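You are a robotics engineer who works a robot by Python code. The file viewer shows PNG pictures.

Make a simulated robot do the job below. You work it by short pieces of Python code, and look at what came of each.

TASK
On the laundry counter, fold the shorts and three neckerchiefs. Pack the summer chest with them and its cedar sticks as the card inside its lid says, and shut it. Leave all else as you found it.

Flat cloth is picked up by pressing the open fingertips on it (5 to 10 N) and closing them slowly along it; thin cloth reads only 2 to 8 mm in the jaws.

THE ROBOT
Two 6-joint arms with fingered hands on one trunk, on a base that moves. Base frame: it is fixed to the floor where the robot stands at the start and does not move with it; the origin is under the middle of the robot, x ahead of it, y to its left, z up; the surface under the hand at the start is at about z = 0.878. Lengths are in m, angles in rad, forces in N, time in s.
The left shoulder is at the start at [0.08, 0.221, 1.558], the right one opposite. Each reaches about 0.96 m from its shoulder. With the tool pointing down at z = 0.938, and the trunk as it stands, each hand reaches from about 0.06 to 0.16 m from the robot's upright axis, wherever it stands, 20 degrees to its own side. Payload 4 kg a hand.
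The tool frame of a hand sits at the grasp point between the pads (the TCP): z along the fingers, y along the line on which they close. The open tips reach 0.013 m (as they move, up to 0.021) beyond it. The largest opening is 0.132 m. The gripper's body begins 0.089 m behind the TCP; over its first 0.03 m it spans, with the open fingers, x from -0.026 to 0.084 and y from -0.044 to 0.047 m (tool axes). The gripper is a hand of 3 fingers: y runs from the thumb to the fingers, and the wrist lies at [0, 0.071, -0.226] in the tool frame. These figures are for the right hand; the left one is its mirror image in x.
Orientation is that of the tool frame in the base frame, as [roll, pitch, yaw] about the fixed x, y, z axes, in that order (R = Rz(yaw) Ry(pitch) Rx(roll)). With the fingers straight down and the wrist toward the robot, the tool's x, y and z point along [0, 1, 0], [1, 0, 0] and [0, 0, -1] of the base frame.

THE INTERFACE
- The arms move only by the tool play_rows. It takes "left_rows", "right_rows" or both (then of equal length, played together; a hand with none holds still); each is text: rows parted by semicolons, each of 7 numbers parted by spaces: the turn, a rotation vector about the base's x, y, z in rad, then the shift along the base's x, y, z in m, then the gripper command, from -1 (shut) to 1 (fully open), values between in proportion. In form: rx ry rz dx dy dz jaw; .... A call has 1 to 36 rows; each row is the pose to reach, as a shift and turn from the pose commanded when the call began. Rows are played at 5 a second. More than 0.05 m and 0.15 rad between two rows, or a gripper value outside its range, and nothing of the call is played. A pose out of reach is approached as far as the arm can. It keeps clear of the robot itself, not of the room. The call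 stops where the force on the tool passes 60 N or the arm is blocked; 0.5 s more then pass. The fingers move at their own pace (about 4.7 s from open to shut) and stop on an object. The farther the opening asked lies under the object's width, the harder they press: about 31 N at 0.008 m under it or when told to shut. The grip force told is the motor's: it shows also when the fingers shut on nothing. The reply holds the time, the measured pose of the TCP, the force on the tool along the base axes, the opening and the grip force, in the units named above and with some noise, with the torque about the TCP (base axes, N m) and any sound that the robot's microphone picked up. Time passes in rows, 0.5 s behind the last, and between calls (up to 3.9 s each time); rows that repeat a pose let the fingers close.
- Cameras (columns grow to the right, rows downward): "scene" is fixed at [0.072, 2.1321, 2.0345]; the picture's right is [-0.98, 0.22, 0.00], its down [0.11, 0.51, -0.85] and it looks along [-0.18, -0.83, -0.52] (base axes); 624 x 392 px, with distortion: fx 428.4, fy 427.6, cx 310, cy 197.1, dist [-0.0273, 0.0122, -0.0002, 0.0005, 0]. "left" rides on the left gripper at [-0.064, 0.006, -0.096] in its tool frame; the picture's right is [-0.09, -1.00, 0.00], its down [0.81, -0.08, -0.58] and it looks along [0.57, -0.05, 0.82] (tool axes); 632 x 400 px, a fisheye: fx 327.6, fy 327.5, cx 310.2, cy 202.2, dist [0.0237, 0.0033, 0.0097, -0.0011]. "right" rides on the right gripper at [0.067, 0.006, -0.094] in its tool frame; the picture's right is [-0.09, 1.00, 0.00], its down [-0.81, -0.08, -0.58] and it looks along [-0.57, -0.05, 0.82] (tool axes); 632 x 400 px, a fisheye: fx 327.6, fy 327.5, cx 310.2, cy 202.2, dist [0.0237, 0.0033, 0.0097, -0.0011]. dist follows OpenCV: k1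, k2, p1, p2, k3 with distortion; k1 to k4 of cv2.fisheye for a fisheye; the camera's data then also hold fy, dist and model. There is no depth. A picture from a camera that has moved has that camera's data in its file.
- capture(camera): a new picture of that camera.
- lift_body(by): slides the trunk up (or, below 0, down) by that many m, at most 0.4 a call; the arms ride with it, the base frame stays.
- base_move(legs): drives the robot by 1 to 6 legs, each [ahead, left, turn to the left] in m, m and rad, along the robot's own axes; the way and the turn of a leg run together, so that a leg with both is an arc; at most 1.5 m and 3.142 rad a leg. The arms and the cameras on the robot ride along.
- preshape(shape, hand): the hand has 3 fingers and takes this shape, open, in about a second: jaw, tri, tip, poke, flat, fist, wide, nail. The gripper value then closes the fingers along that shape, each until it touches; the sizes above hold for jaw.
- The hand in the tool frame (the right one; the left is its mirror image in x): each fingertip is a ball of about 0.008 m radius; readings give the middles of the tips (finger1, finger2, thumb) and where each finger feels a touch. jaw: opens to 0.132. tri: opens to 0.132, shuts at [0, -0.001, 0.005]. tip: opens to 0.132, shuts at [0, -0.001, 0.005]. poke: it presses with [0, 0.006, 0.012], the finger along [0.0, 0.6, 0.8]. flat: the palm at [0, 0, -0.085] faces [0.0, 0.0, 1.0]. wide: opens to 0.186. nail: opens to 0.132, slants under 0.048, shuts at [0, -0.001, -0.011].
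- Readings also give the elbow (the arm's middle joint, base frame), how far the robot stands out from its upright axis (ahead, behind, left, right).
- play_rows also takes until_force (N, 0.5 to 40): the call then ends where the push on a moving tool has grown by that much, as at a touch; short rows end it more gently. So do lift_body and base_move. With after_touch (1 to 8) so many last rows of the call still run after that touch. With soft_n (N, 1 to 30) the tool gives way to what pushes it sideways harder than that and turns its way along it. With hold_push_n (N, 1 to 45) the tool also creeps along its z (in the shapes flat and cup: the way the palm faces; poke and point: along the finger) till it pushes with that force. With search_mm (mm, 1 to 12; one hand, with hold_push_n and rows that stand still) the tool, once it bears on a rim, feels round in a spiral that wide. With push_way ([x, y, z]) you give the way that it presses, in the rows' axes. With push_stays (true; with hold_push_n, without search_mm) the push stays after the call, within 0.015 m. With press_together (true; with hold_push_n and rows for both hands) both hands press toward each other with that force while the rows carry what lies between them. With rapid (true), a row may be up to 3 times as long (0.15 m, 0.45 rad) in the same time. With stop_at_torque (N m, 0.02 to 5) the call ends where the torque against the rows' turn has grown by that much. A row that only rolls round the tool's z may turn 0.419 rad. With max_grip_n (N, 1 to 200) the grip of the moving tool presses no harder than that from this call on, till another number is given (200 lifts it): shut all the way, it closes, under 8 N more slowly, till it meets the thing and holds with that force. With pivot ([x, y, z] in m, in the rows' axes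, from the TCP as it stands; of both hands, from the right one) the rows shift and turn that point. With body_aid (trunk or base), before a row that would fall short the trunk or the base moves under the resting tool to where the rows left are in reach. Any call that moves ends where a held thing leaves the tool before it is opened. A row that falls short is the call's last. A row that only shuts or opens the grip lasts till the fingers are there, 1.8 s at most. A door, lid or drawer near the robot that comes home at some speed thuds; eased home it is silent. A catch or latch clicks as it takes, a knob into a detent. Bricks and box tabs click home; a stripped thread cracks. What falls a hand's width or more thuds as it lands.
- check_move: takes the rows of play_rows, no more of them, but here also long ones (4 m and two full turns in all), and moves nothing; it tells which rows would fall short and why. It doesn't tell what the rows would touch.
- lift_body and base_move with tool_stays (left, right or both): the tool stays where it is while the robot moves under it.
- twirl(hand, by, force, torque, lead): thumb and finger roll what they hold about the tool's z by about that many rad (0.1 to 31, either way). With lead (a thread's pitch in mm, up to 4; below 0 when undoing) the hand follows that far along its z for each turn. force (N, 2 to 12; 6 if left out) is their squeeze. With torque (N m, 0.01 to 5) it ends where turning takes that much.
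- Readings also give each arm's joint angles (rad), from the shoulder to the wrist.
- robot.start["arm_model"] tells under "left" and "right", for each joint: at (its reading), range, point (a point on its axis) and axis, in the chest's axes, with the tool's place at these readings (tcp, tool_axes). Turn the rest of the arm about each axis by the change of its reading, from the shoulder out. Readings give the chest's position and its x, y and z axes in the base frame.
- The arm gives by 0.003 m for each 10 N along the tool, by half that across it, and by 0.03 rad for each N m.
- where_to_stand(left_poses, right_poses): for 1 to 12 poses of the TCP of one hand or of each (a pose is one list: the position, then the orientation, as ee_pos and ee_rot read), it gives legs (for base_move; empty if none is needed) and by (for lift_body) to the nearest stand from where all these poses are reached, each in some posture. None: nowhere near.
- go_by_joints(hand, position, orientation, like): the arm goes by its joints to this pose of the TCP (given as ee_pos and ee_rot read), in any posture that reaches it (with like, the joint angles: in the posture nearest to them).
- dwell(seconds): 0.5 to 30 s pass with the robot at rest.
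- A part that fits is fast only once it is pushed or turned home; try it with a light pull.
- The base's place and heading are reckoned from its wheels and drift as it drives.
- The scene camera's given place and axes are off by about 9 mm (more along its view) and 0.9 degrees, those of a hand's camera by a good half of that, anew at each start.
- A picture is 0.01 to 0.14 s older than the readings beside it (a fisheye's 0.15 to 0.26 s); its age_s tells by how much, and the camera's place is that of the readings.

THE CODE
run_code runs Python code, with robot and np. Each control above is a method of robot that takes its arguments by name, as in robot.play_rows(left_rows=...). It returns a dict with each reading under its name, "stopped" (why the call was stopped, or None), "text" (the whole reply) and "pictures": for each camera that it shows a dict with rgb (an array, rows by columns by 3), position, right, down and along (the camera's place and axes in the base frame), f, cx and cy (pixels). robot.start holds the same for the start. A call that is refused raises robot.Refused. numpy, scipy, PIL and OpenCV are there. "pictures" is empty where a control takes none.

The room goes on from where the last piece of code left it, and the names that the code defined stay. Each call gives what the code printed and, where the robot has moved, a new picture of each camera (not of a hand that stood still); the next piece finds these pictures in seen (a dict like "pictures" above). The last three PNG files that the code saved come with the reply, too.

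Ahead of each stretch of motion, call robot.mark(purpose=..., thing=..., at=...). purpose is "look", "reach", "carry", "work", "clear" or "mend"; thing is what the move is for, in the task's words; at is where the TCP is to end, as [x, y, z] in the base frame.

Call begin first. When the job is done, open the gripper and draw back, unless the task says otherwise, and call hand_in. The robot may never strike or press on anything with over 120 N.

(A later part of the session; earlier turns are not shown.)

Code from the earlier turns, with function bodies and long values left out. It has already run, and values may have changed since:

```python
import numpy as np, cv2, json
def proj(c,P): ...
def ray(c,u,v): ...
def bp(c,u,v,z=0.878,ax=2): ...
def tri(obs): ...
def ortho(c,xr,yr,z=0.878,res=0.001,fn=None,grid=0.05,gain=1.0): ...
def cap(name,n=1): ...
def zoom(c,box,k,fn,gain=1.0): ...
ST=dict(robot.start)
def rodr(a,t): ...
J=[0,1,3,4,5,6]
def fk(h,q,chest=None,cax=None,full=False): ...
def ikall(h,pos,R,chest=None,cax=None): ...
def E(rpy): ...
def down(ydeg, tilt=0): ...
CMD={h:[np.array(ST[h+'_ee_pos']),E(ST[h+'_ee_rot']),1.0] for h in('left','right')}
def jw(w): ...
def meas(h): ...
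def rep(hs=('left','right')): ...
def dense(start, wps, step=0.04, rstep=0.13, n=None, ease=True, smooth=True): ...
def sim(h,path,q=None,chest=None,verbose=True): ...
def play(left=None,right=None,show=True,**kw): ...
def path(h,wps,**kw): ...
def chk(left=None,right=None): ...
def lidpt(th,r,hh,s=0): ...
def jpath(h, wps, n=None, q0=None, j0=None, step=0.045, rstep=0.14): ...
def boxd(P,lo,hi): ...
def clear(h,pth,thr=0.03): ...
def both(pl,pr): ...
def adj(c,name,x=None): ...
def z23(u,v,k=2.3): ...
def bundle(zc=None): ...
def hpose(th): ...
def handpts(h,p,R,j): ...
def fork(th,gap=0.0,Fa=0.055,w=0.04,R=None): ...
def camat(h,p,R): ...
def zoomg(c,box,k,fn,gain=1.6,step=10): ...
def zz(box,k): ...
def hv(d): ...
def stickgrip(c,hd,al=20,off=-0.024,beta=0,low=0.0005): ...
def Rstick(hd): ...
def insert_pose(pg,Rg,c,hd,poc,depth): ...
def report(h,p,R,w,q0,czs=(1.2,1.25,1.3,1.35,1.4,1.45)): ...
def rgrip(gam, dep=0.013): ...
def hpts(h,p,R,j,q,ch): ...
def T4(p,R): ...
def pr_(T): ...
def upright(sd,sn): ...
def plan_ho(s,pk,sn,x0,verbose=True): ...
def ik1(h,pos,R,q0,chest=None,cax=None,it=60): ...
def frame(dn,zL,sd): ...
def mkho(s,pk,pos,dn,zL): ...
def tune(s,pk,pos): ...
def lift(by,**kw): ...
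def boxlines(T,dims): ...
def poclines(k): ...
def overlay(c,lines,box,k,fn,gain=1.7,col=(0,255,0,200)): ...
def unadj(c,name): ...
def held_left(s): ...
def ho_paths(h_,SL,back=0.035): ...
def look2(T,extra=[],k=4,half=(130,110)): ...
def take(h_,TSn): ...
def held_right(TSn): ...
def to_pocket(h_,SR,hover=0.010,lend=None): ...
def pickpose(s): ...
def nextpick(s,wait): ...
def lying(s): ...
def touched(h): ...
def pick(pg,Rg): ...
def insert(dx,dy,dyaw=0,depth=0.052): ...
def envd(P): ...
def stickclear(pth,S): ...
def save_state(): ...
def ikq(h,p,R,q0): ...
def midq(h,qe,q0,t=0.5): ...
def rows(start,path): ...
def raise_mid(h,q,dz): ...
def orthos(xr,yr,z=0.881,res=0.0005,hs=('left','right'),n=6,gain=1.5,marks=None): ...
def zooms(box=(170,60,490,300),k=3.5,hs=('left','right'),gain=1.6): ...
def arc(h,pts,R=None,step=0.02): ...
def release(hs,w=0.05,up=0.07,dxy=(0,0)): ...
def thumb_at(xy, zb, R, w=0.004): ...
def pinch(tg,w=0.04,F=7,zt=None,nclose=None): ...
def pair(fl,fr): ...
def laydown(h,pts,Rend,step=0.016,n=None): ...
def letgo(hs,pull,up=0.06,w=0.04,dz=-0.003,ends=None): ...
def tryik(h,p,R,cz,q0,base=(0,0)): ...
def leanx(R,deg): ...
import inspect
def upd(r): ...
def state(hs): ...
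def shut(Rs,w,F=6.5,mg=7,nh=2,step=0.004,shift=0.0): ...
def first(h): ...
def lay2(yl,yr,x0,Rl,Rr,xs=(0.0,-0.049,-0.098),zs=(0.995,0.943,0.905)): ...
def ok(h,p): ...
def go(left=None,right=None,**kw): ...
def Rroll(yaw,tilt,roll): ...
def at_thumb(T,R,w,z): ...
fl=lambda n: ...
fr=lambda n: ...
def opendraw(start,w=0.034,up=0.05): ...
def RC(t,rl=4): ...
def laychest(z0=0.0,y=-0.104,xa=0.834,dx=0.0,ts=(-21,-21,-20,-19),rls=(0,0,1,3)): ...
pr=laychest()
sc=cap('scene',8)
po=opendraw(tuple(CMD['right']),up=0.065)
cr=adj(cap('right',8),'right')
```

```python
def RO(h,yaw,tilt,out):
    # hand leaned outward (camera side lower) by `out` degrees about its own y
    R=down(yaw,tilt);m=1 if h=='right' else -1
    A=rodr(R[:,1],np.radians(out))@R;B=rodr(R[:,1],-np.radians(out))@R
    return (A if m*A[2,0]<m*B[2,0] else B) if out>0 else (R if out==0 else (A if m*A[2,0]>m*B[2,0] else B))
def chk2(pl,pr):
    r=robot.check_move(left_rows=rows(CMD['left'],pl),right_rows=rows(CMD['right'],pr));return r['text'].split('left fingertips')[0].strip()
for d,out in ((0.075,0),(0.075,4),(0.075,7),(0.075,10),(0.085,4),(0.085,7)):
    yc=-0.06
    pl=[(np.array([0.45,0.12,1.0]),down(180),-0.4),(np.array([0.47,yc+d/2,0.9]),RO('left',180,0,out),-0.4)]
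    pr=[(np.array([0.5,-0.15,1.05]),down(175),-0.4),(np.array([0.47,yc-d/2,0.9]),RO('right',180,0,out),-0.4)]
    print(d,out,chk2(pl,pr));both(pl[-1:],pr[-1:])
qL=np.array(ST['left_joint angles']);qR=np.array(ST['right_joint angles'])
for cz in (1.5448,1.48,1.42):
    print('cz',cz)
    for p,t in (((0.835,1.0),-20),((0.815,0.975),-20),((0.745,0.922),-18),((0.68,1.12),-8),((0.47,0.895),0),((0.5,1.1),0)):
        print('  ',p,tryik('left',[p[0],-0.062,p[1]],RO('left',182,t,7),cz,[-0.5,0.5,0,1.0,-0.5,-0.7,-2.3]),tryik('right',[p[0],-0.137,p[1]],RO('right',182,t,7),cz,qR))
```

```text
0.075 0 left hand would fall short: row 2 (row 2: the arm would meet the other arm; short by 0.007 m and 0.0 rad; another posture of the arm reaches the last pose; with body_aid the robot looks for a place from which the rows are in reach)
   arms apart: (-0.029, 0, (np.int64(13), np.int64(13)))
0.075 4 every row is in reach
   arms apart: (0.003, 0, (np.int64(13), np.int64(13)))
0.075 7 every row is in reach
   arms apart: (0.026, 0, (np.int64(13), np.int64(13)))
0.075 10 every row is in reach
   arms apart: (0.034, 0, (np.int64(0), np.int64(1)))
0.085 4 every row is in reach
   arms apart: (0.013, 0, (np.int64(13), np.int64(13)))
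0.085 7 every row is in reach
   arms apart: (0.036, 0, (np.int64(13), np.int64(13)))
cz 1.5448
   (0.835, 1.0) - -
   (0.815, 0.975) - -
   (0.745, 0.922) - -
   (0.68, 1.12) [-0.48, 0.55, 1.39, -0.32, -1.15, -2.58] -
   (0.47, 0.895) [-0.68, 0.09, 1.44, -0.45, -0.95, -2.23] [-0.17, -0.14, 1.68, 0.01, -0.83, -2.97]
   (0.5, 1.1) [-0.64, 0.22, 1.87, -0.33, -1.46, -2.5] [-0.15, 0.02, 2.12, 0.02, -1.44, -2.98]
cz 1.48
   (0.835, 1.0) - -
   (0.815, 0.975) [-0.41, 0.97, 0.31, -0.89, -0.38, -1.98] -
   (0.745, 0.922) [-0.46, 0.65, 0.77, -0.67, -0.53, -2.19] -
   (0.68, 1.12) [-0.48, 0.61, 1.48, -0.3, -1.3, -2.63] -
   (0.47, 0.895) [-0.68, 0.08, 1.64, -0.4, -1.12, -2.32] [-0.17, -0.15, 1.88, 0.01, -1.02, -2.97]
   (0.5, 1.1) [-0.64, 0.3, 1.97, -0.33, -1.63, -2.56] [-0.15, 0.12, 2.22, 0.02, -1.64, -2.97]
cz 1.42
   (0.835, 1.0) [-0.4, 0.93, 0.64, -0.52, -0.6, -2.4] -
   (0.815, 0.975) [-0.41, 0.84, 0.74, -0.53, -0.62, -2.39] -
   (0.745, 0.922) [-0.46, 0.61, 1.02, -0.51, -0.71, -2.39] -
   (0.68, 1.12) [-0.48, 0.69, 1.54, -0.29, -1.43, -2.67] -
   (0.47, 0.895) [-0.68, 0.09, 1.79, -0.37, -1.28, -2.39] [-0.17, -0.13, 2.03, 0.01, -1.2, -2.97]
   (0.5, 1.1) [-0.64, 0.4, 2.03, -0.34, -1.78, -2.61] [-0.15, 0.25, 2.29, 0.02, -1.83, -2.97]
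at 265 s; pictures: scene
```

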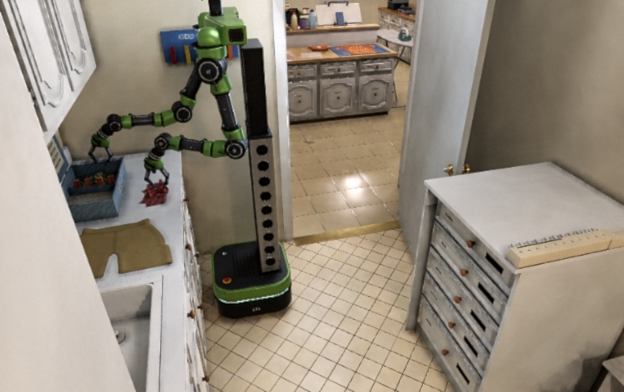

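```python
def iktab(cz,poses):
    for h,p,R in poses:
        q,e=ik1(h,np.array(p,float),R,np.array(ST[h+'_joint angles']) if h=='right' else np.array([-0.5,0.5,0,1.0,-0.5,-0.7,-2.3]),np.array([0.002,0,cz]),it=200)
        el=fk(h,q,np.array([0.002,0,cz]),full=True)[2][3]
        print('  ',h,p,np.round(q[J],2) if e<1e-3 else '-',np.round(el,2))
for cz in (1.46,1.42):
    print(cz)
    iktab(cz,[(h,[x,y,z],RO(h,yw,t,o)) for x,z,t in ((0.745,0.91,-8),(0.835,1.005,-14),(0.80,0.96,-14),(0.745,0.92,-16),(0.66,1.125,-5)) for h,y,yw,o in (('left',-0.06,180,6),('right',-0.14,178,0))]+[('left',[0.41,0.16,0.974],down(180)),('right',[0.47,-0.1,0.895],down(110)),('right',[0.47,-0.1,0.895],down(120)),('left',[0.47,-0.0,0.895],down(-120)),('left',[0.47,0.1,0.895],down(-100))])
```

```text
1.46
   left [0.745, -0.06, 0.91] [-0.43  0.77  0.63 -0.41 -0.62 -2.44] [0.34 0.1  1.22]
   right [0.745, -0.14, 0.91] [-0.15  0.55  1.03 -0.2  -0.76 -2.87] [ 0.31 -0.19  1.16]
   left [0.835, -0.06, 1.005] - [0.4  0.09 1.32]
   right [0.835, -0.14, 1.005] [-0.13  0.79  0.84 -0.21 -0.71 -2.88] [ 0.37 -0.18  1.22]
   left [0.8, -0.06, 0.96] [-0.41  0.92  0.45 -0.53 -0.51 -2.37] [0.38 0.09 1.26]
   right [0.8, -0.14, 0.96] [-0.14  0.66  0.95 -0.23 -0.69 -2.86] [ 0.34 -0.18  1.19]
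   left [0.745, -0.06, 0.92] [-0.45  0.65  0.84 -0.53 -0.6  -2.37] [0.31 0.11 1.18]
   right [0.745, -0.14, 0.92] [-0.16  0.45  1.16 -0.26 -0.67 -2.83] [ 0.28 -0.19  1.14]
   left [0.66, -0.06, 1.125] [-0.48  0.63  1.55 -0.26 -1.43 -2.69] [0.3  0.1  1.18]
   right [0.66, -0.14, 1.125] [-0.17  0.5   1.78 -0.14 -1.51 -2.99] [ 0.29 -0.18  1.15]
   left [0.41, 0.16, 0.974] [-0.23 -0.26  2.27 -0.15 -1.33 -2.93] [0.02 0.23 1.09]
   right [0.47, -0.1, 0.895] [-0.47  0.08  1.69 -0.71 -1.81 -1.61] [ 0.14 -0.19  1.09]
   right [0.47, -0.1, 0.895] [-0.47  0.05  1.73 -0.7  -1.7  -1.74] [ 0.13 -0.2   1.09]
   left [0.47, -0.0, 0.895] [-0.67  0.19  1.55 -0.71 -1.8  -1.57] [0.17 0.15 1.1 ]
   left [0.47, 0.1, 0.895] [-0.47  0.11  1.65 -0.71 -1.91 -1.48] [0.15 0.18 1.09]
1.42
   left [0.745, -0.06, 0.91] [-0.43  0.73  0.82 -0.34 -0.77 -2.53] [0.33 0.11 1.17]
   right [0.745, -0.14, 0.91] [-0.15  0.54  1.16 -0.18 -0.88 -2.9 ] [ 0.3  -0.19  1.12]
   left [0.835, -0.06, 1.005] [-0.39  1.05  0.46 -0.41 -0.62 -2.51] [0.4  0.09 1.26]
   right [0.835, -0.14, 1.005] [-0.13  0.8   0.95 -0.19 -0.82 -2.91] [ 0.37 -0.18  1.18]
   left [0.8, -0.06, 0.96] [-0.41  0.86  0.7  -0.41 -0.67 -2.51] [0.36 0.1  1.2 ]
   right [0.8, -0.14, 0.96] [-0.14  0.66  1.07 -0.2  -0.8  -2.9 ] [ 0.34 -0.18  1.15]
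   left [0.745, -0.06, 0.92] [-0.45  0.63  0.99 -0.45 -0.72 -2.47] [0.31 0.11 1.14]
   right [0.745, -0.14, 0.92] [-0.16  0.45  1.28 -0.23 -0.78 -2.87] [ 0.28 -0.19  1.1 ]
   left [0.66, -0.06, 1.125] [-0.48  0.68  1.58 -0.26 -1.51 -2.71] [0.32 0.1  1.15]
   right [0.66, -0.14, 1.125] [-0.17  0.57  1.81 -0.14 -1.6  -3.  ] [ 0.31 -0.18  1.12]
   left [0.41, 0.16, 0.974] [-0.23 -0.21  2.36 -0.15 -1.47 -2.95] [0.04 0.23 1.04]
   right [0.47, -0.1, 0.895] [-0.47  0.1   1.79 -0.74 -1.89 -1.69] [ 0.15 -0.19  1.05]
   right [0.47, -0.1, 0.895] [-0.47  0.07  1.83 -0.72 -1.79 -1.82] [ 0.14 -0.19  1.05]
   left [0.47, -0.0, 0.895] [-0.67  0.21  1.65 -0.73 -1.88 -1.65] [0.17 0.15 1.06]
   left [0.47, 0.1, 0.895] [-0.47  0.13  1.75 -0.74 -1.99 -1.56] [0.16 0.18 1.05]
at 265 s; pictures: none, as the robot has not moved
```

```python
robot.mark(purpose="mend",thing="green neckerchief",at=[0.74,-0.14,1.0])
r=lift(-0.135,tool_stays='both')
if r['stopped']: raise RuntimeError(r['stopped'])
RLc=RO('left',178,-8,7);RRc=RO('right',178,-8,0)
fl=lambda n:jpath('left',[([0.50,0.09,1.03],down(180,-4),jw(0.036)),([0.66,-0.03,1.05],RLc,jw(0.04)),([0.742,-0.056,1.005],RLc,jw(0.04))],n=n)
fr=lambda n:path('right',[([0.735,-0.142,1.005],RRc,jw(0.04))],n=5)
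pl,pr=fl(None),fr(None);clear('left',pl);clear('right',pr);both(pl,pr);chk(pl,pr+[pr[-1]]*(len(pl)-len(pr)))
```

```text
t 267.8 stopped None chest [0.0016, 0.0001, 1.4101]
  left pos [0.4095, 0.1607, 0.9738] rot [3.107, -0.005, -1.569] F [0.6, -0.1, -2.0] T [0.03, 0.0, -0.04] w 0.0324 gf 0.0 q [-0.22, -0.176, 0.0, 2.367, -0.133, -1.539, -2.96]
  right pos [0.7238, -0.111, 1.0104] rot [-2.936, -0.005, -1.54] F [0.3, -0.2, 0.0] T [0.02, 0.04, 0.02] w 0.0329 gf 0.1 q [-0.201, 0.504, 0.0, 1.525, -0.15, -1.136, -2.976]
left n 11 bad rows [] maxerr 0.0000 max dq 0.21 qend [-0.41  0.72  1.15 -0.22 -1.05 -2.7 ] q5 range -1.6 -1.05 wrist [ 0.36 -0.02  1.21] [0.64 0.15 1.27]
   near: {}
right n 5 bad rows [] maxerr 0.0001 max dq 0.02 qend [-0.15  0.57  1.43 -0.15 -1.17 -2.96] q5 range -1.17 -1.14 wrist [ 0.61 -0.14  1.22] [ 0.63 -0.12  1.22]
   near: {'chest': (0.026, 'f1', 4)}
   arms apart: (0.01, 10, (np.int64(13), np.int64(13)))
every row is in reach
left fingertips at the last pose, as now bent (base frame): [[0.718, -0.045, 0.995], [0.717, -0.068, 0.998], [0.768, -0.058, 1.003]]
right fingertips at the last pose, as now bent (base frame): [[0.711, -0.153, 0.995], [0.711, -0.129, 0.996], [0.761, -0.143, 1.004]]
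at 268 s; pictures: scene
```

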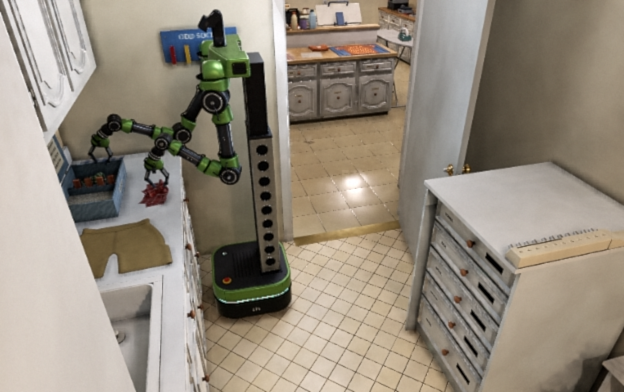

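```python
go(pl,pr)
cl=adj(cap('left',8),'left');cr=adj(cap('right',8),'right')
zoomg(cl,(220,60,460,300),4,'a.png',2.0,step=20);zoomg(cr,(160,20,400,260),4,'b.png',2.3,step=20);print(cl['position'],cr['position'])
```

```text
t 270.5 stopped None chest [0.0023, -0.0003, 1.4101]
  left pos [0.7417, -0.0571, 1.0046] rot [-3.001, -0.119, -1.624] F [-0.6, -0.2, -2.1] T [0.02, -0.27, -0.02] w 0.0375 gf 0.0 q [-0.415, 0.712, 0.0, 1.164, -0.22, -1.056, -2.7]
  right pos [0.7345, -0.1416, 1.0048] rot [-2.997, 0.002, -1.609] F [-0.2, 0.3, 0.1] T [-0.05, -0.03, -0.01] w 0.0384 gf 0.1 q [-0.15, 0.555, 0.0, 1.445, -0.152, -1.169, -2.955]
[0.7261 0.0237 1.0923] [ 0.716  -0.2009  1.1067]
at 270 s; pictures: scene, right, left, a.png, b.png
```

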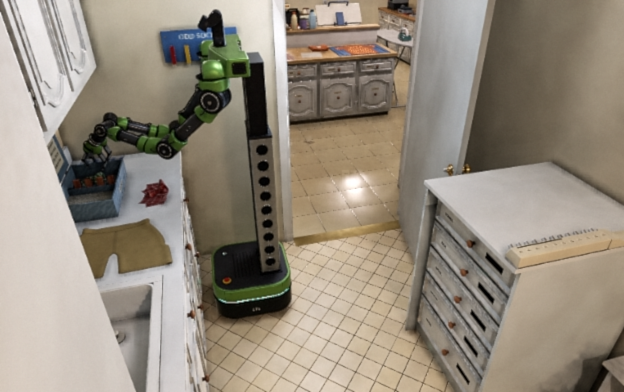

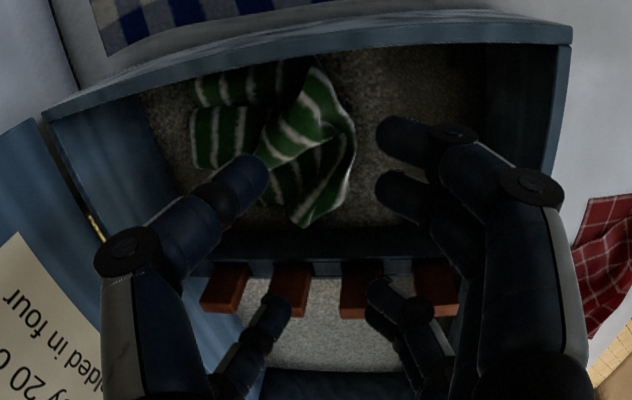

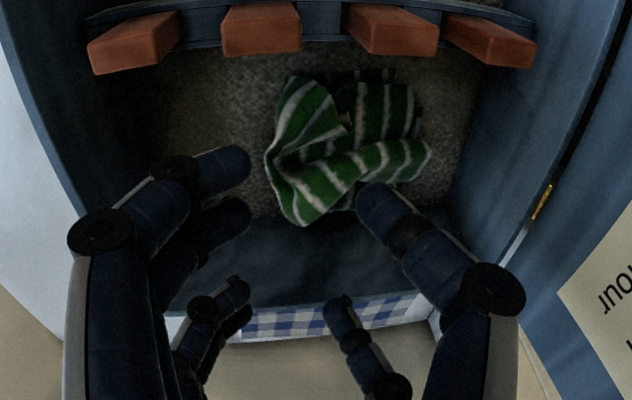

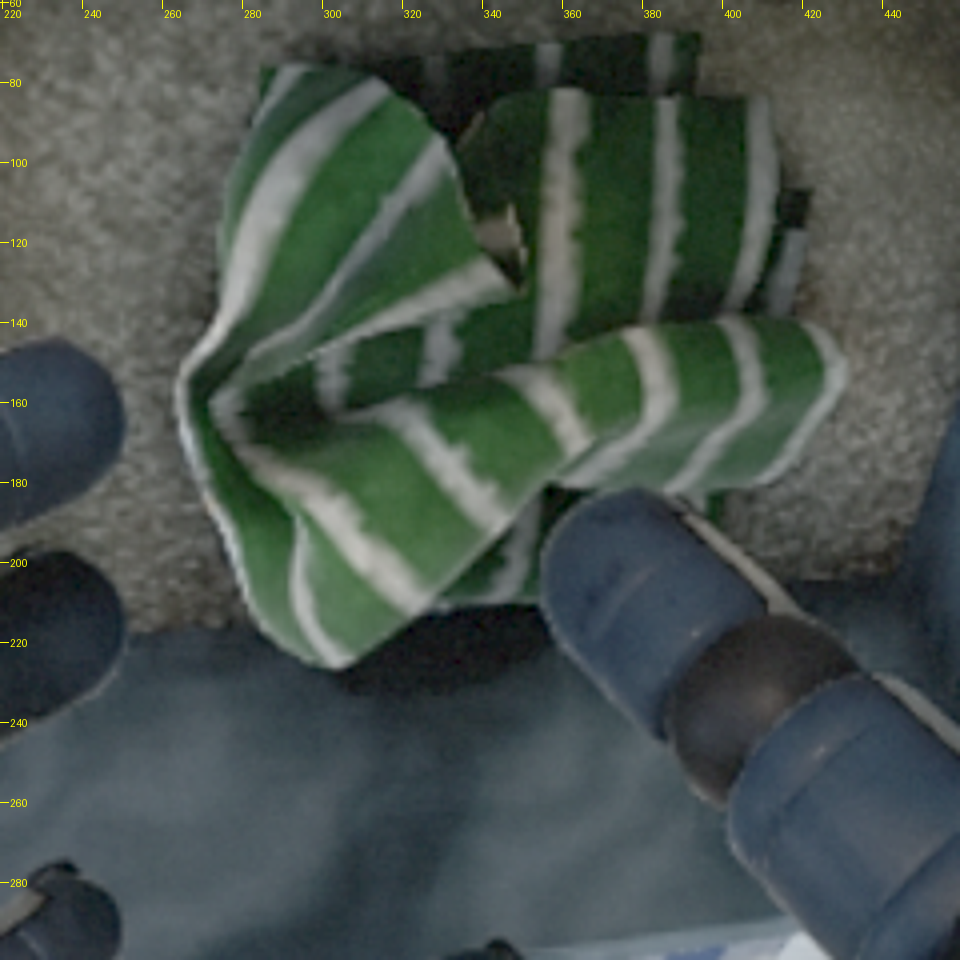

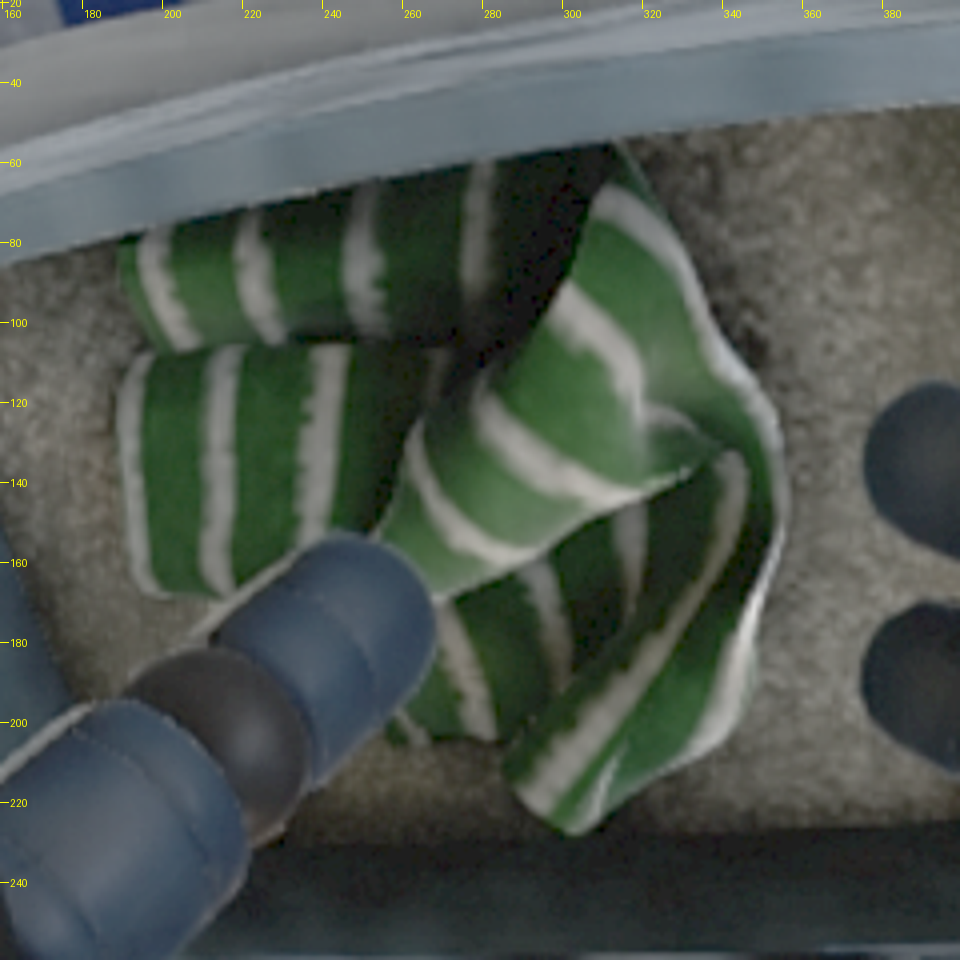

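```python
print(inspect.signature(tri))
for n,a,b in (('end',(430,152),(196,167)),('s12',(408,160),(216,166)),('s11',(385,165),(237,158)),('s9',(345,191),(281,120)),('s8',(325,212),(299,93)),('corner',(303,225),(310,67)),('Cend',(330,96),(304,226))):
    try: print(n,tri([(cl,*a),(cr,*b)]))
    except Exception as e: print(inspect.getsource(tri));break
```

```text
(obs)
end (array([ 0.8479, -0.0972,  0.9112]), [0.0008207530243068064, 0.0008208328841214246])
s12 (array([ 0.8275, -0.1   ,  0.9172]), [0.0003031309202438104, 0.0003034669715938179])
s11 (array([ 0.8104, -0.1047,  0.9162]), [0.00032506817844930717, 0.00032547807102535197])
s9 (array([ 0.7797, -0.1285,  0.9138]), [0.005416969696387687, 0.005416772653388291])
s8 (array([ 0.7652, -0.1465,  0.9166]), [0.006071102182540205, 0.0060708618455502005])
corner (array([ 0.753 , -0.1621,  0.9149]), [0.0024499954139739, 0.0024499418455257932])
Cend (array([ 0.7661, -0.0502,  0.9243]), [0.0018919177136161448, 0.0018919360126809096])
at 270 s; pictures: none, as the robot has not moved
```

```python
Rt=leanx(down(118),16)
pl=jpath('left',[([0.66,0.0,1.045],RO('left',180,-6,4),jw(0.036)),([0.52,0.14,1.03],down(182,0),jw(0.034)),([0.46,0.18,1.01],down(184,1.5),jw(0.034))])
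pr=[tuple(CMD['right'])]*3+jpath('right',[([0.775,-0.125,0.995],leanx(down(148),14),jw(0.036)),([0.820,-0.102,0.95],Rt,jw(0.032))])
clear('left',pl);clear('right',pr);both(pl,pr)
p2=dense(pr[-1],[([0.825,-0.101,0.912],Rt,None)],step=0.015);clear('right',pr+p2,0.04)
N=max(len(pl),len(pr+p2));chk(pl+[pl[-1]]*(N-len(pl)),pr+p2+[p2[-1]]*(N-len(pr+p2)))
```

```text
left n 10 bad rows [] maxerr 0.0000 max dq 0.19 qend [-0.14  0.01  2.3  -0.13 -1.65 -2.99] q5 range -1.65 -1.13 wrist [ 0.4  -0.02  1.23] [0.63 0.18 1.27]
   near: {}
right n 12 bad rows [] maxerr 0.0001 max dq 0.26 qend [-0.27  1.01  0.43 -0.85 -1.15 -1.44] q5 range -1.17 -1.14 wrist [ 0.63 -0.14  1.16] [ 0.73 -0.04  1.22]
   near: {'chest': (0.026, 'f1', 0)}
   arms apart: (0.016, 0, (np.int64(13), np.int64(13)))
right n 16 bad rows [13, 14, 15] maxerr 0.0177 max dq 0.26 qend [-0.27  0.96  0.43 -0.84 -1.1  -1.42] q5 range -1.17 -1.08 wrist [ 0.63 -0.14  1.13] [ 0.73 -0.04  1.22]
   near: {'counter': (0.015, 'f1', 15), 'chest': (0.021, 'kt', 14), 'div': (0.035, 'k2', 15), 'sticks': (0.029, 'k2', 15)}
right hand would fall short: row 14, 15, 16 (row 14: the arm is stretched; short by 0.005 m and 0.0 rad; the last pose is in reach with the trunk moved by -0.25 m; with body_aid the robot looks for a place from which the rows are in reach)
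left fingertips at the last pose, as now bent (base frame): [[0.43, 0.189, 1.004], [0.432, 0.165, 1.005], [0.487, 0.181, 1.004]]
right fingertips at the last pose, as now bent (base frame): [[0.804, -0.081, 0.899], [0.824, -0.07, 0.905], [0.839, -0.126, 0.911]]
at 270 s; pictures: scene
```

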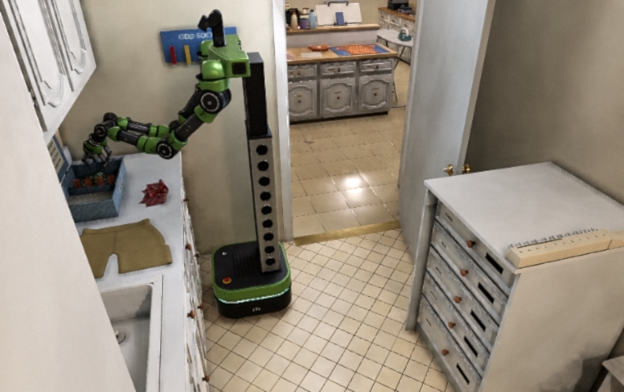

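```python
Rt=RO('right',120,-3,20)
pr=[tuple(CMD['right'])]*3+jpath('right',[([0.775,-0.122,0.995],RO('right',148,-6,11),jw(0.036)),([0.812,-0.104,0.95],Rt,jw(0.032))])
p2=dense(pr[-1],[([0.823,-0.101,0.913],Rt,None)],step=0.015);clear('right',pr+p2,0.04);both(pl,pr+p2)
N=max(len(pl),len(pr+p2));t=chk2(pl+[pl[-1]]*(N-len(pl)),pr+p2+[p2[-1]]*(N-len(pr+p2)));print(t)
P,rr=handpts('right',*p2[-1]);print(np.round(P,3))
```

```text
right n 16 bad rows [] maxerr 0.0001 max dq 0.19 qend [-0.24  0.92  0.49 -0.76 -0.99 -1.45] q5 range -1.17 -0.99 wrist [ 0.63 -0.14  1.12] [ 0.72 -0.07  1.22]
   near: {'counter': (0.017, 'f1', 15), 'chest': (0.015, 'kt', 13), 'div': (0.039, 'd2', 15), 'sticks': (0.035, 'k2', 15)}
   arms apart: (0.016, 0, (np.int64(13), np.int64(13)))
every row is in reach
[[ 0.803 -0.085  0.903]
 [ 0.822 -0.074  0.911]
 [ 0.836 -0.121  0.911]
 [ 0.791 -0.077  0.919]
 [ 0.81  -0.065  0.927]
 [ 0.837 -0.134  0.927]
 [ 0.774 -0.07   0.95 ]
 [ 0.793 -0.059  0.958]
 [ 0.833 -0.149  0.959]
 [ 0.778 -0.101  1.02 ]
 [ 0.795 -0.13   1.022]
 [ 0.732 -0.142  0.988]
 [ 0.753 -0.097  1.071]
 [ 0.715 -0.069  1.121]]
at 270 s; pictures: scene
```

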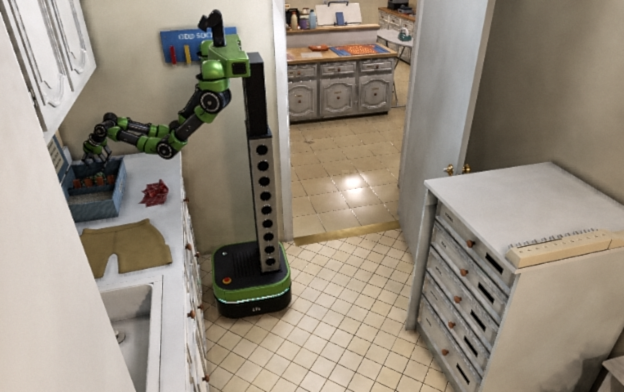

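```python
robot.mark(purpose="mend",thing="green neckerchief",at=[0.823,-0.101,0.913])
go(pl,pr+p2);state(['right'])
cr=adj(cap('right',8),'right');zoomg(cr,(140,20,500,320),3,'b.png',2.3,step=20);
```

```text
t 275.0 stopped None chest [0.002, 0.0002, 1.4101]
  left pos [0.4591, 0.1797, 1.0091] rot [3.122, 0.002, -1.505] F [0.9, -0.2, -1.3] T [0.06, 0.06, -0.03] w 0.0338 gf 0.0 q [-0.147, -0.005, 0.0, 2.313, -0.136, -1.639, -2.985]
  right pos [0.8231, -0.1004, 0.9126] rot [-3.082, 0.347, -2.6] F [-0.1, 0.3, 0.6] T [-0.05, 0.01, -0.02] w 0.0311 gf 0.1 q [-0.237, 0.911, 0.0, 0.508, -0.763, -1.0, -1.449]
  right z [0.8231, -0.1004, 0.9126] F [-0.1, 0.3, 0.6] w 0.0311 gf 0.1 [[0.0114, 0.0239, 0.0042], [-0.0127, 0.024, 0.0053], [0.0, -0.0254, 0.0048]] {}
at 275 s; pictures: scene, right, left, b.png
```

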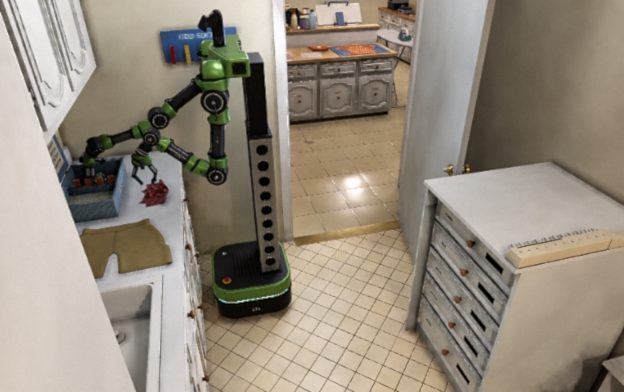

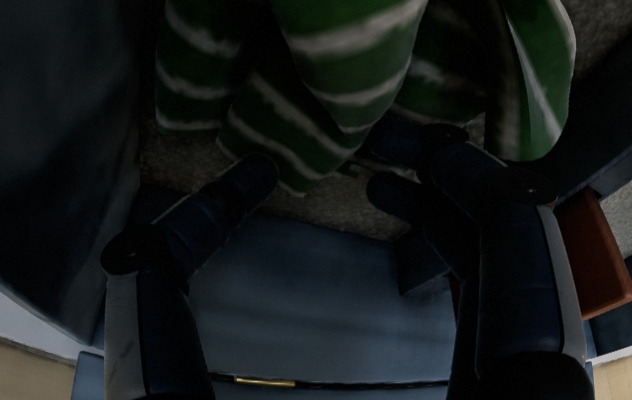

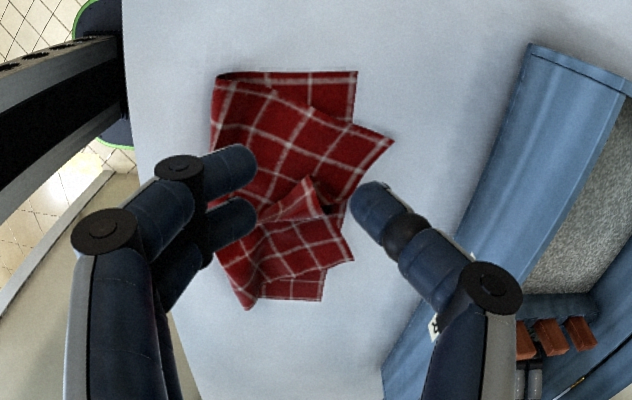

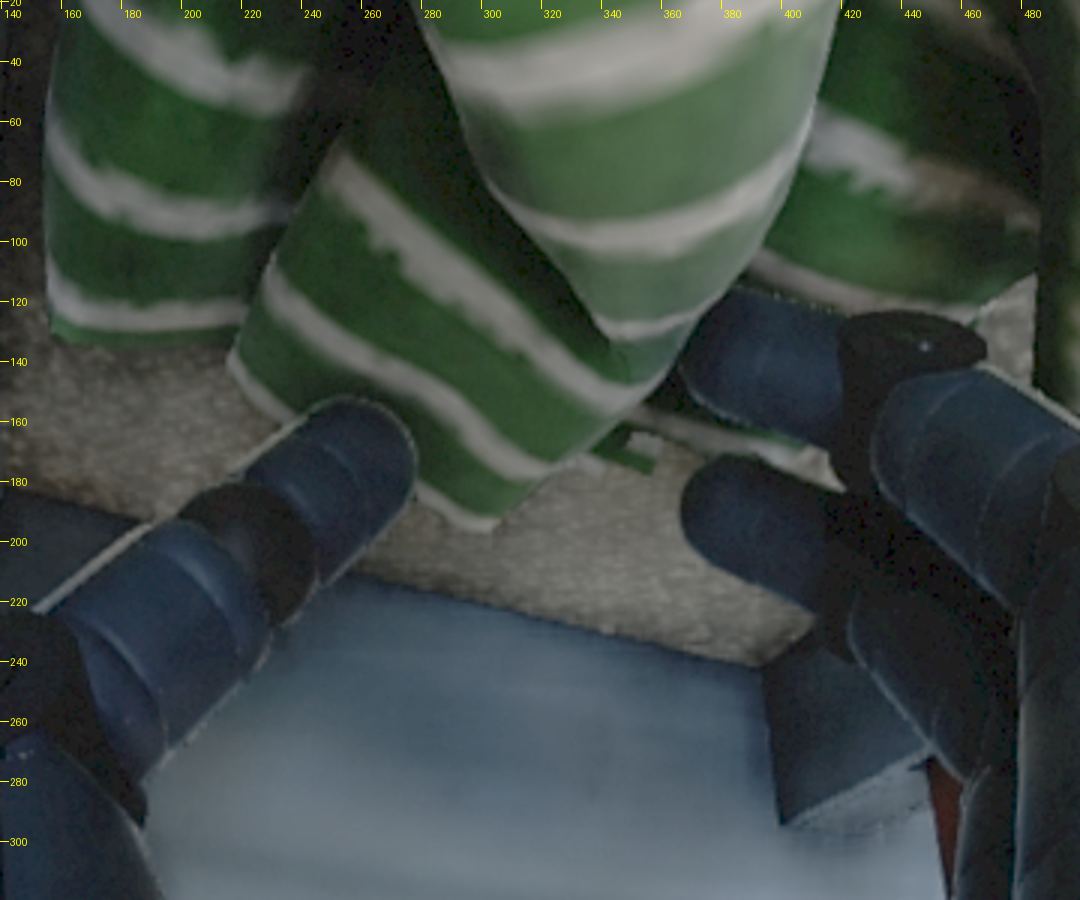

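```python
R=RO('right',120,-1,18);p=np.array([0.819,-0.101,0.9065])
pr=[((CMD['right'][0]+p)/2,R,jw(0.032)),(p,R,jw(0.032))]+[(p,R,jw(x)) for x in np.linspace(0.032,0,8)[1:]]+[(p,R,-1)]
clear('right',pr);go(right=pr,max_grip_n=15);state(['right'])
cr=adj(cap('right',8),'right');zoomg(cr,(140,20,500,320),3,'b.png',2.3,step=20);
```

```text
right n 10 bad rows [] maxerr 0.0002 max dq 0.19 qend [-0.23  1.    0.33 -0.75 -0.96 -1.42] q5 range -0.96 -0.95 wrist [ 0.72 -0.07  1.12] [ 0.72 -0.07  1.12]
   near: {'counter': (0.012, 'f1', 9), 'chest': (0.016, 'kt', 1)}
t 277.8 stopped None chest [0.0018, 0.0002, 1.4101]
  right pos [0.8191, -0.1005, 0.9063] rot [-3.116, 0.314, -2.61] F [0.0, -0.2, 2.0] T [0.01, 0.06, 0.02] w 0.0069 gf 15.1 q [-0.232, 0.965, 0.0, 0.396, -0.749, -0.981, -1.442]
  right z [0.8191, -0.1005, 0.9063] F [0.0, -0.2, 2.0] w 0.0069 gf 15.1 [[0.0118, 0.007, 0.0032], [-0.0116, 0.005, 0.0023], [-0.0002, -0.0049, 0.0006]] {'right_mean force': [0.14, -0.07, 1.15]}
at 278 s; pictures: scene, right, b.png
```

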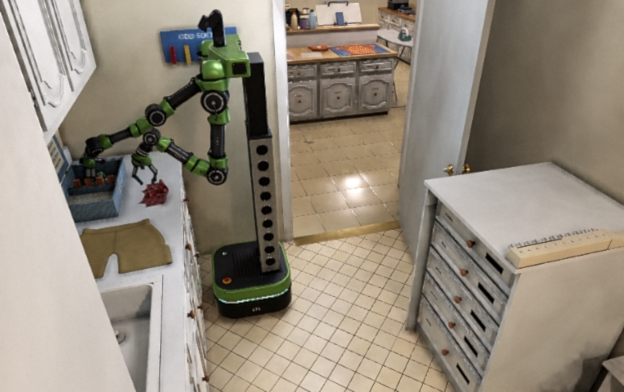

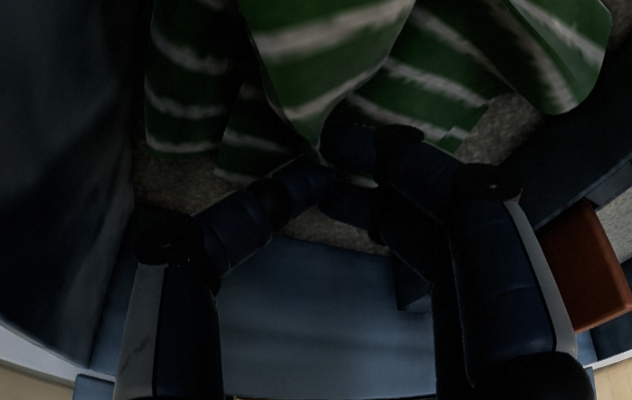

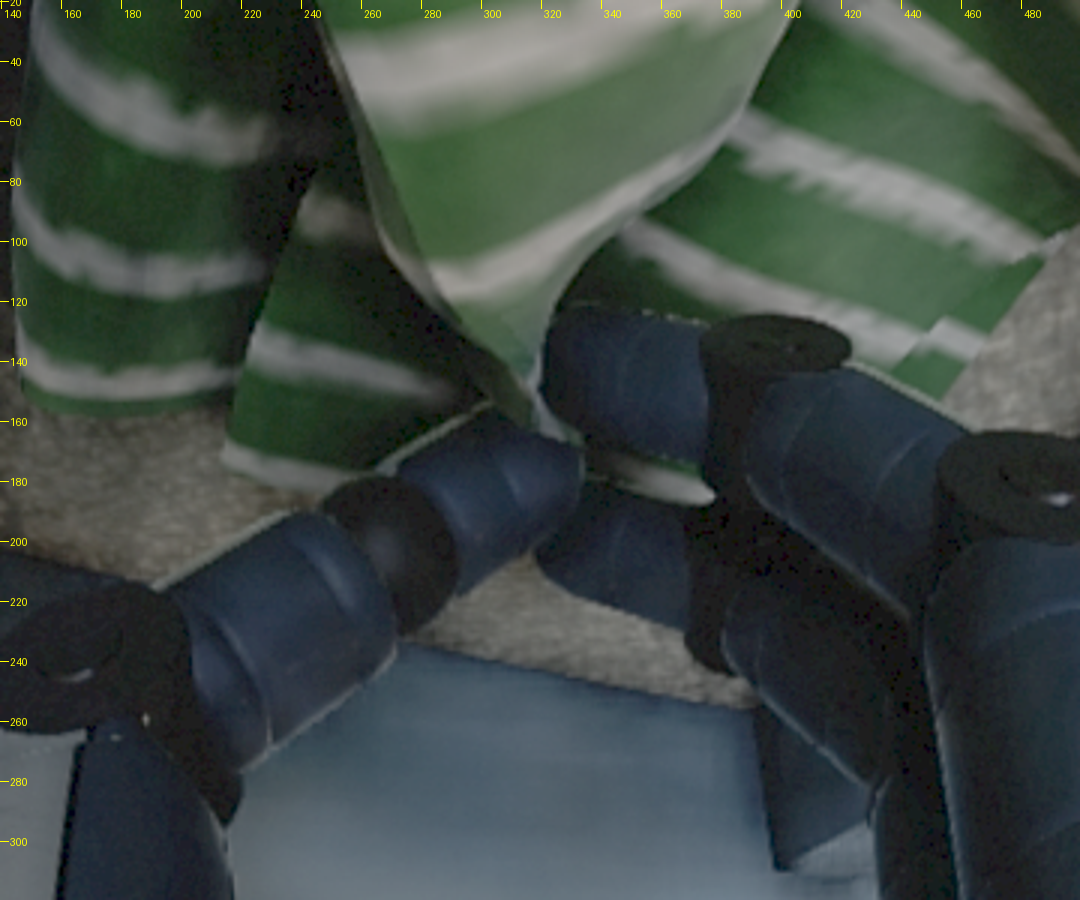

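```python
robot.mark(purpose="mend",thing="green neckerchief",at=[0.46,-0.12,1.2])
pr=jpath('right',[([0.80,-0.10,0.96],RO('right',120,-1,20),-1),([0.765,-0.10,1.08],leanx(down(110),30),-1),([0.69,-0.105,1.19],leanx(down(85),42),-1),([0.56,-0.115,1.235],leanx(down(55),48),-1),([0.46,-0.12,1.19],leanx(down(25),52),-1)],step=0.035,rstep=0.12)
clear('right',pr,0.05);both([tuple(CMD['left'])],pr);chk(right=pr)
```

```text
UNREACHABLE right [0.56, -0.115, 1.235] 0.14497114337510086
UNREACHABLE right [0.46, -0.12, 1.19] 0.25760179376028847
right n 20 bad rows [] maxerr 0.0001 max dq 0.27 qend [-0.66  0.35  2.57 -1.08 -2.01 -0.72] q5 range -2.01 -1.05 wrist [ 0.3  -0.07  1.13] [ 0.71 -0.03  1.43]
   near: {'counter': (0.022, 'f1', 0), 'chest': (0.026, 'cam', 0), 'div': (0.046, 'd2', 0), 'sticks': (0.038, 'k2', 0)}
   arms apart: (0.159, 11, (np.int64(13), np.int64(17)))
every row is in reach
right fingertips at the last pose, as now bent (base frame): [[0.524, -0.083, 1.325], [0.525, -0.101, 1.34], [0.521, -0.1, 1.325]]
at 278 s; pictures: scene
```

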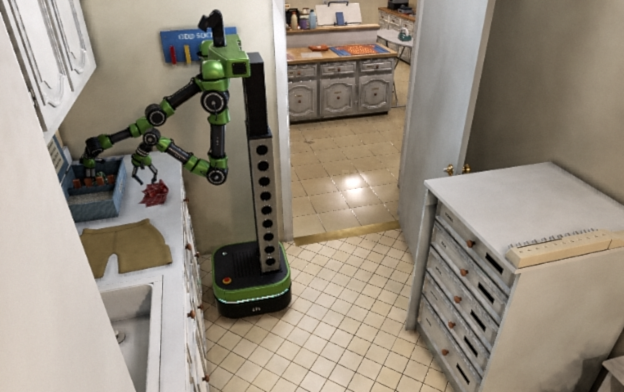

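```python
pr=jpath('right',[([0.80,-0.10,0.96],RO('right',122,-1,20),-1),([0.765,-0.10,1.08],down(145,-22),-1),([0.70,-0.11,1.19],down(165,-30),-1),([0.58,-0.19,1.235],down(162,-22),-1),([0.49,-0.29,1.17],down(155,-5),-1)],step=0.04,rstep=0.12)
clear('right',pr,0.05);both([tuple(CMD['left'])],pr);t=robot.check_move(right_rows=rows(CMD['right'],pr))['text'];print(t, np.round(pr[-1][0],3))
```

```text
UNREACHABLE right [0.49, -0.29, 1.17] 0.01097299614904128
right n 20 bad rows [] maxerr 0.0002 max dq 0.38 qend [ 0.09  0.4   2.4  -0.27 -2.01 -3.  ] q5 range -2.01 -1.0 wrist [ 0.41 -0.25  1.12] [ 0.72 -0.01  1.42]
   near: {'counter': (0.012, 'f1', 0), 'chest': (0.026, 'cam', 0), 'div': (0.044, 'k2', 0), 'sticks': (0.038, 'k2', 0)}
   arms apart: (0.173, 9, (np.int64(13), np.int64(17)))
every row is in reach
right fingertips at the last pose, as now bent (base frame): [[0.485, -0.298, 1.168], [0.497, -0.277, 1.17], [0.5, -0.292, 1.172]] [ 0.496 -0.29   1.172]
at 278 s; pictures: scene
```

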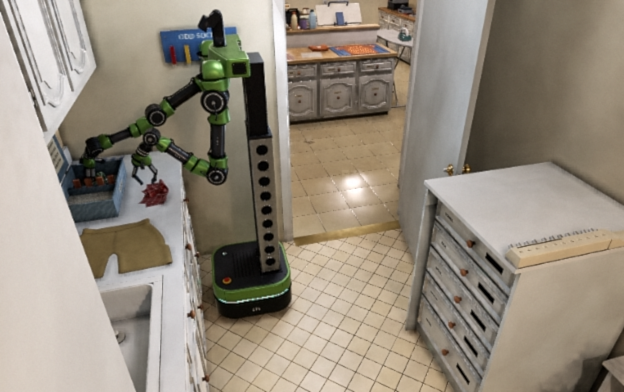

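```python
pr=jpath('right',[([0.80,-0.10,0.96],RO('right',122,-1,20),-1),([0.765,-0.10,1.08],down(145,-22),-1),([0.70,-0.11,1.19],down(162,-30),-1),([0.58,-0.19,1.235],down(160,-26),-1),([0.48,-0.305,1.16],down(154,-16),-1)],step=0.035,rstep=0.12)
clear('right',pr,0.05);go(right=pr,max_grip_n=20);state(['right'])
sc=cap('scene',8);zoom(sc,(100,100,200,200),9,'a.png',1.3)
cr=adj(cap('right',8),'right');zoom(cr,(140,20,500,320),3,'b.png',1.8)
cl=adj(cap('left',8),'left');zoom(cl,(100,200,500,400),3,'c.png',1.5);
```

```text
right n 71 bad rows [] maxerr 0.0002 max dq 0.36 qend [0.1  0.23 2.53 2.84 1.81 0.13] q5 range -1.7 1.81 wrist [ 0.36 -0.25  1.12] [ 0.72 -0.01  1.41]
   near: {'counter': (0.012, 'f1', 0), 'wall': (-0.022, 'f1', 58), 'chest': (0.026, 'cam', 0), 'div': (0.044, 'k2', 0), 'sticks': (0.038, 'k2', 0)}
t 294.2 stopped None chest [0.0013, -0.0001, 1.4101]
  right pos [0.4794, -0.3039, 1.1596] rot [-2.859, 0.002, -2.022] F [0.2, 0.1, 0.2] T [-0.01, 0.06, 0.0] w 0.0007 gf 20.5 q [0.093, 0.225, 0.0, 2.539, 2.838, 1.803, 0.136]
  right z [0.4794, -0.3039, 1.1596] F [0.2, 0.1, 0.2] w 0.0007 gf 20.5 [[0.0123, 0.0066, 0.0044], [-0.0119, 0.0031, 0.0026], [-0.0002, -0.0015, 0.0006]] {}
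at 295 s; pictures: scene, right, a.png, b.png, c.png
```

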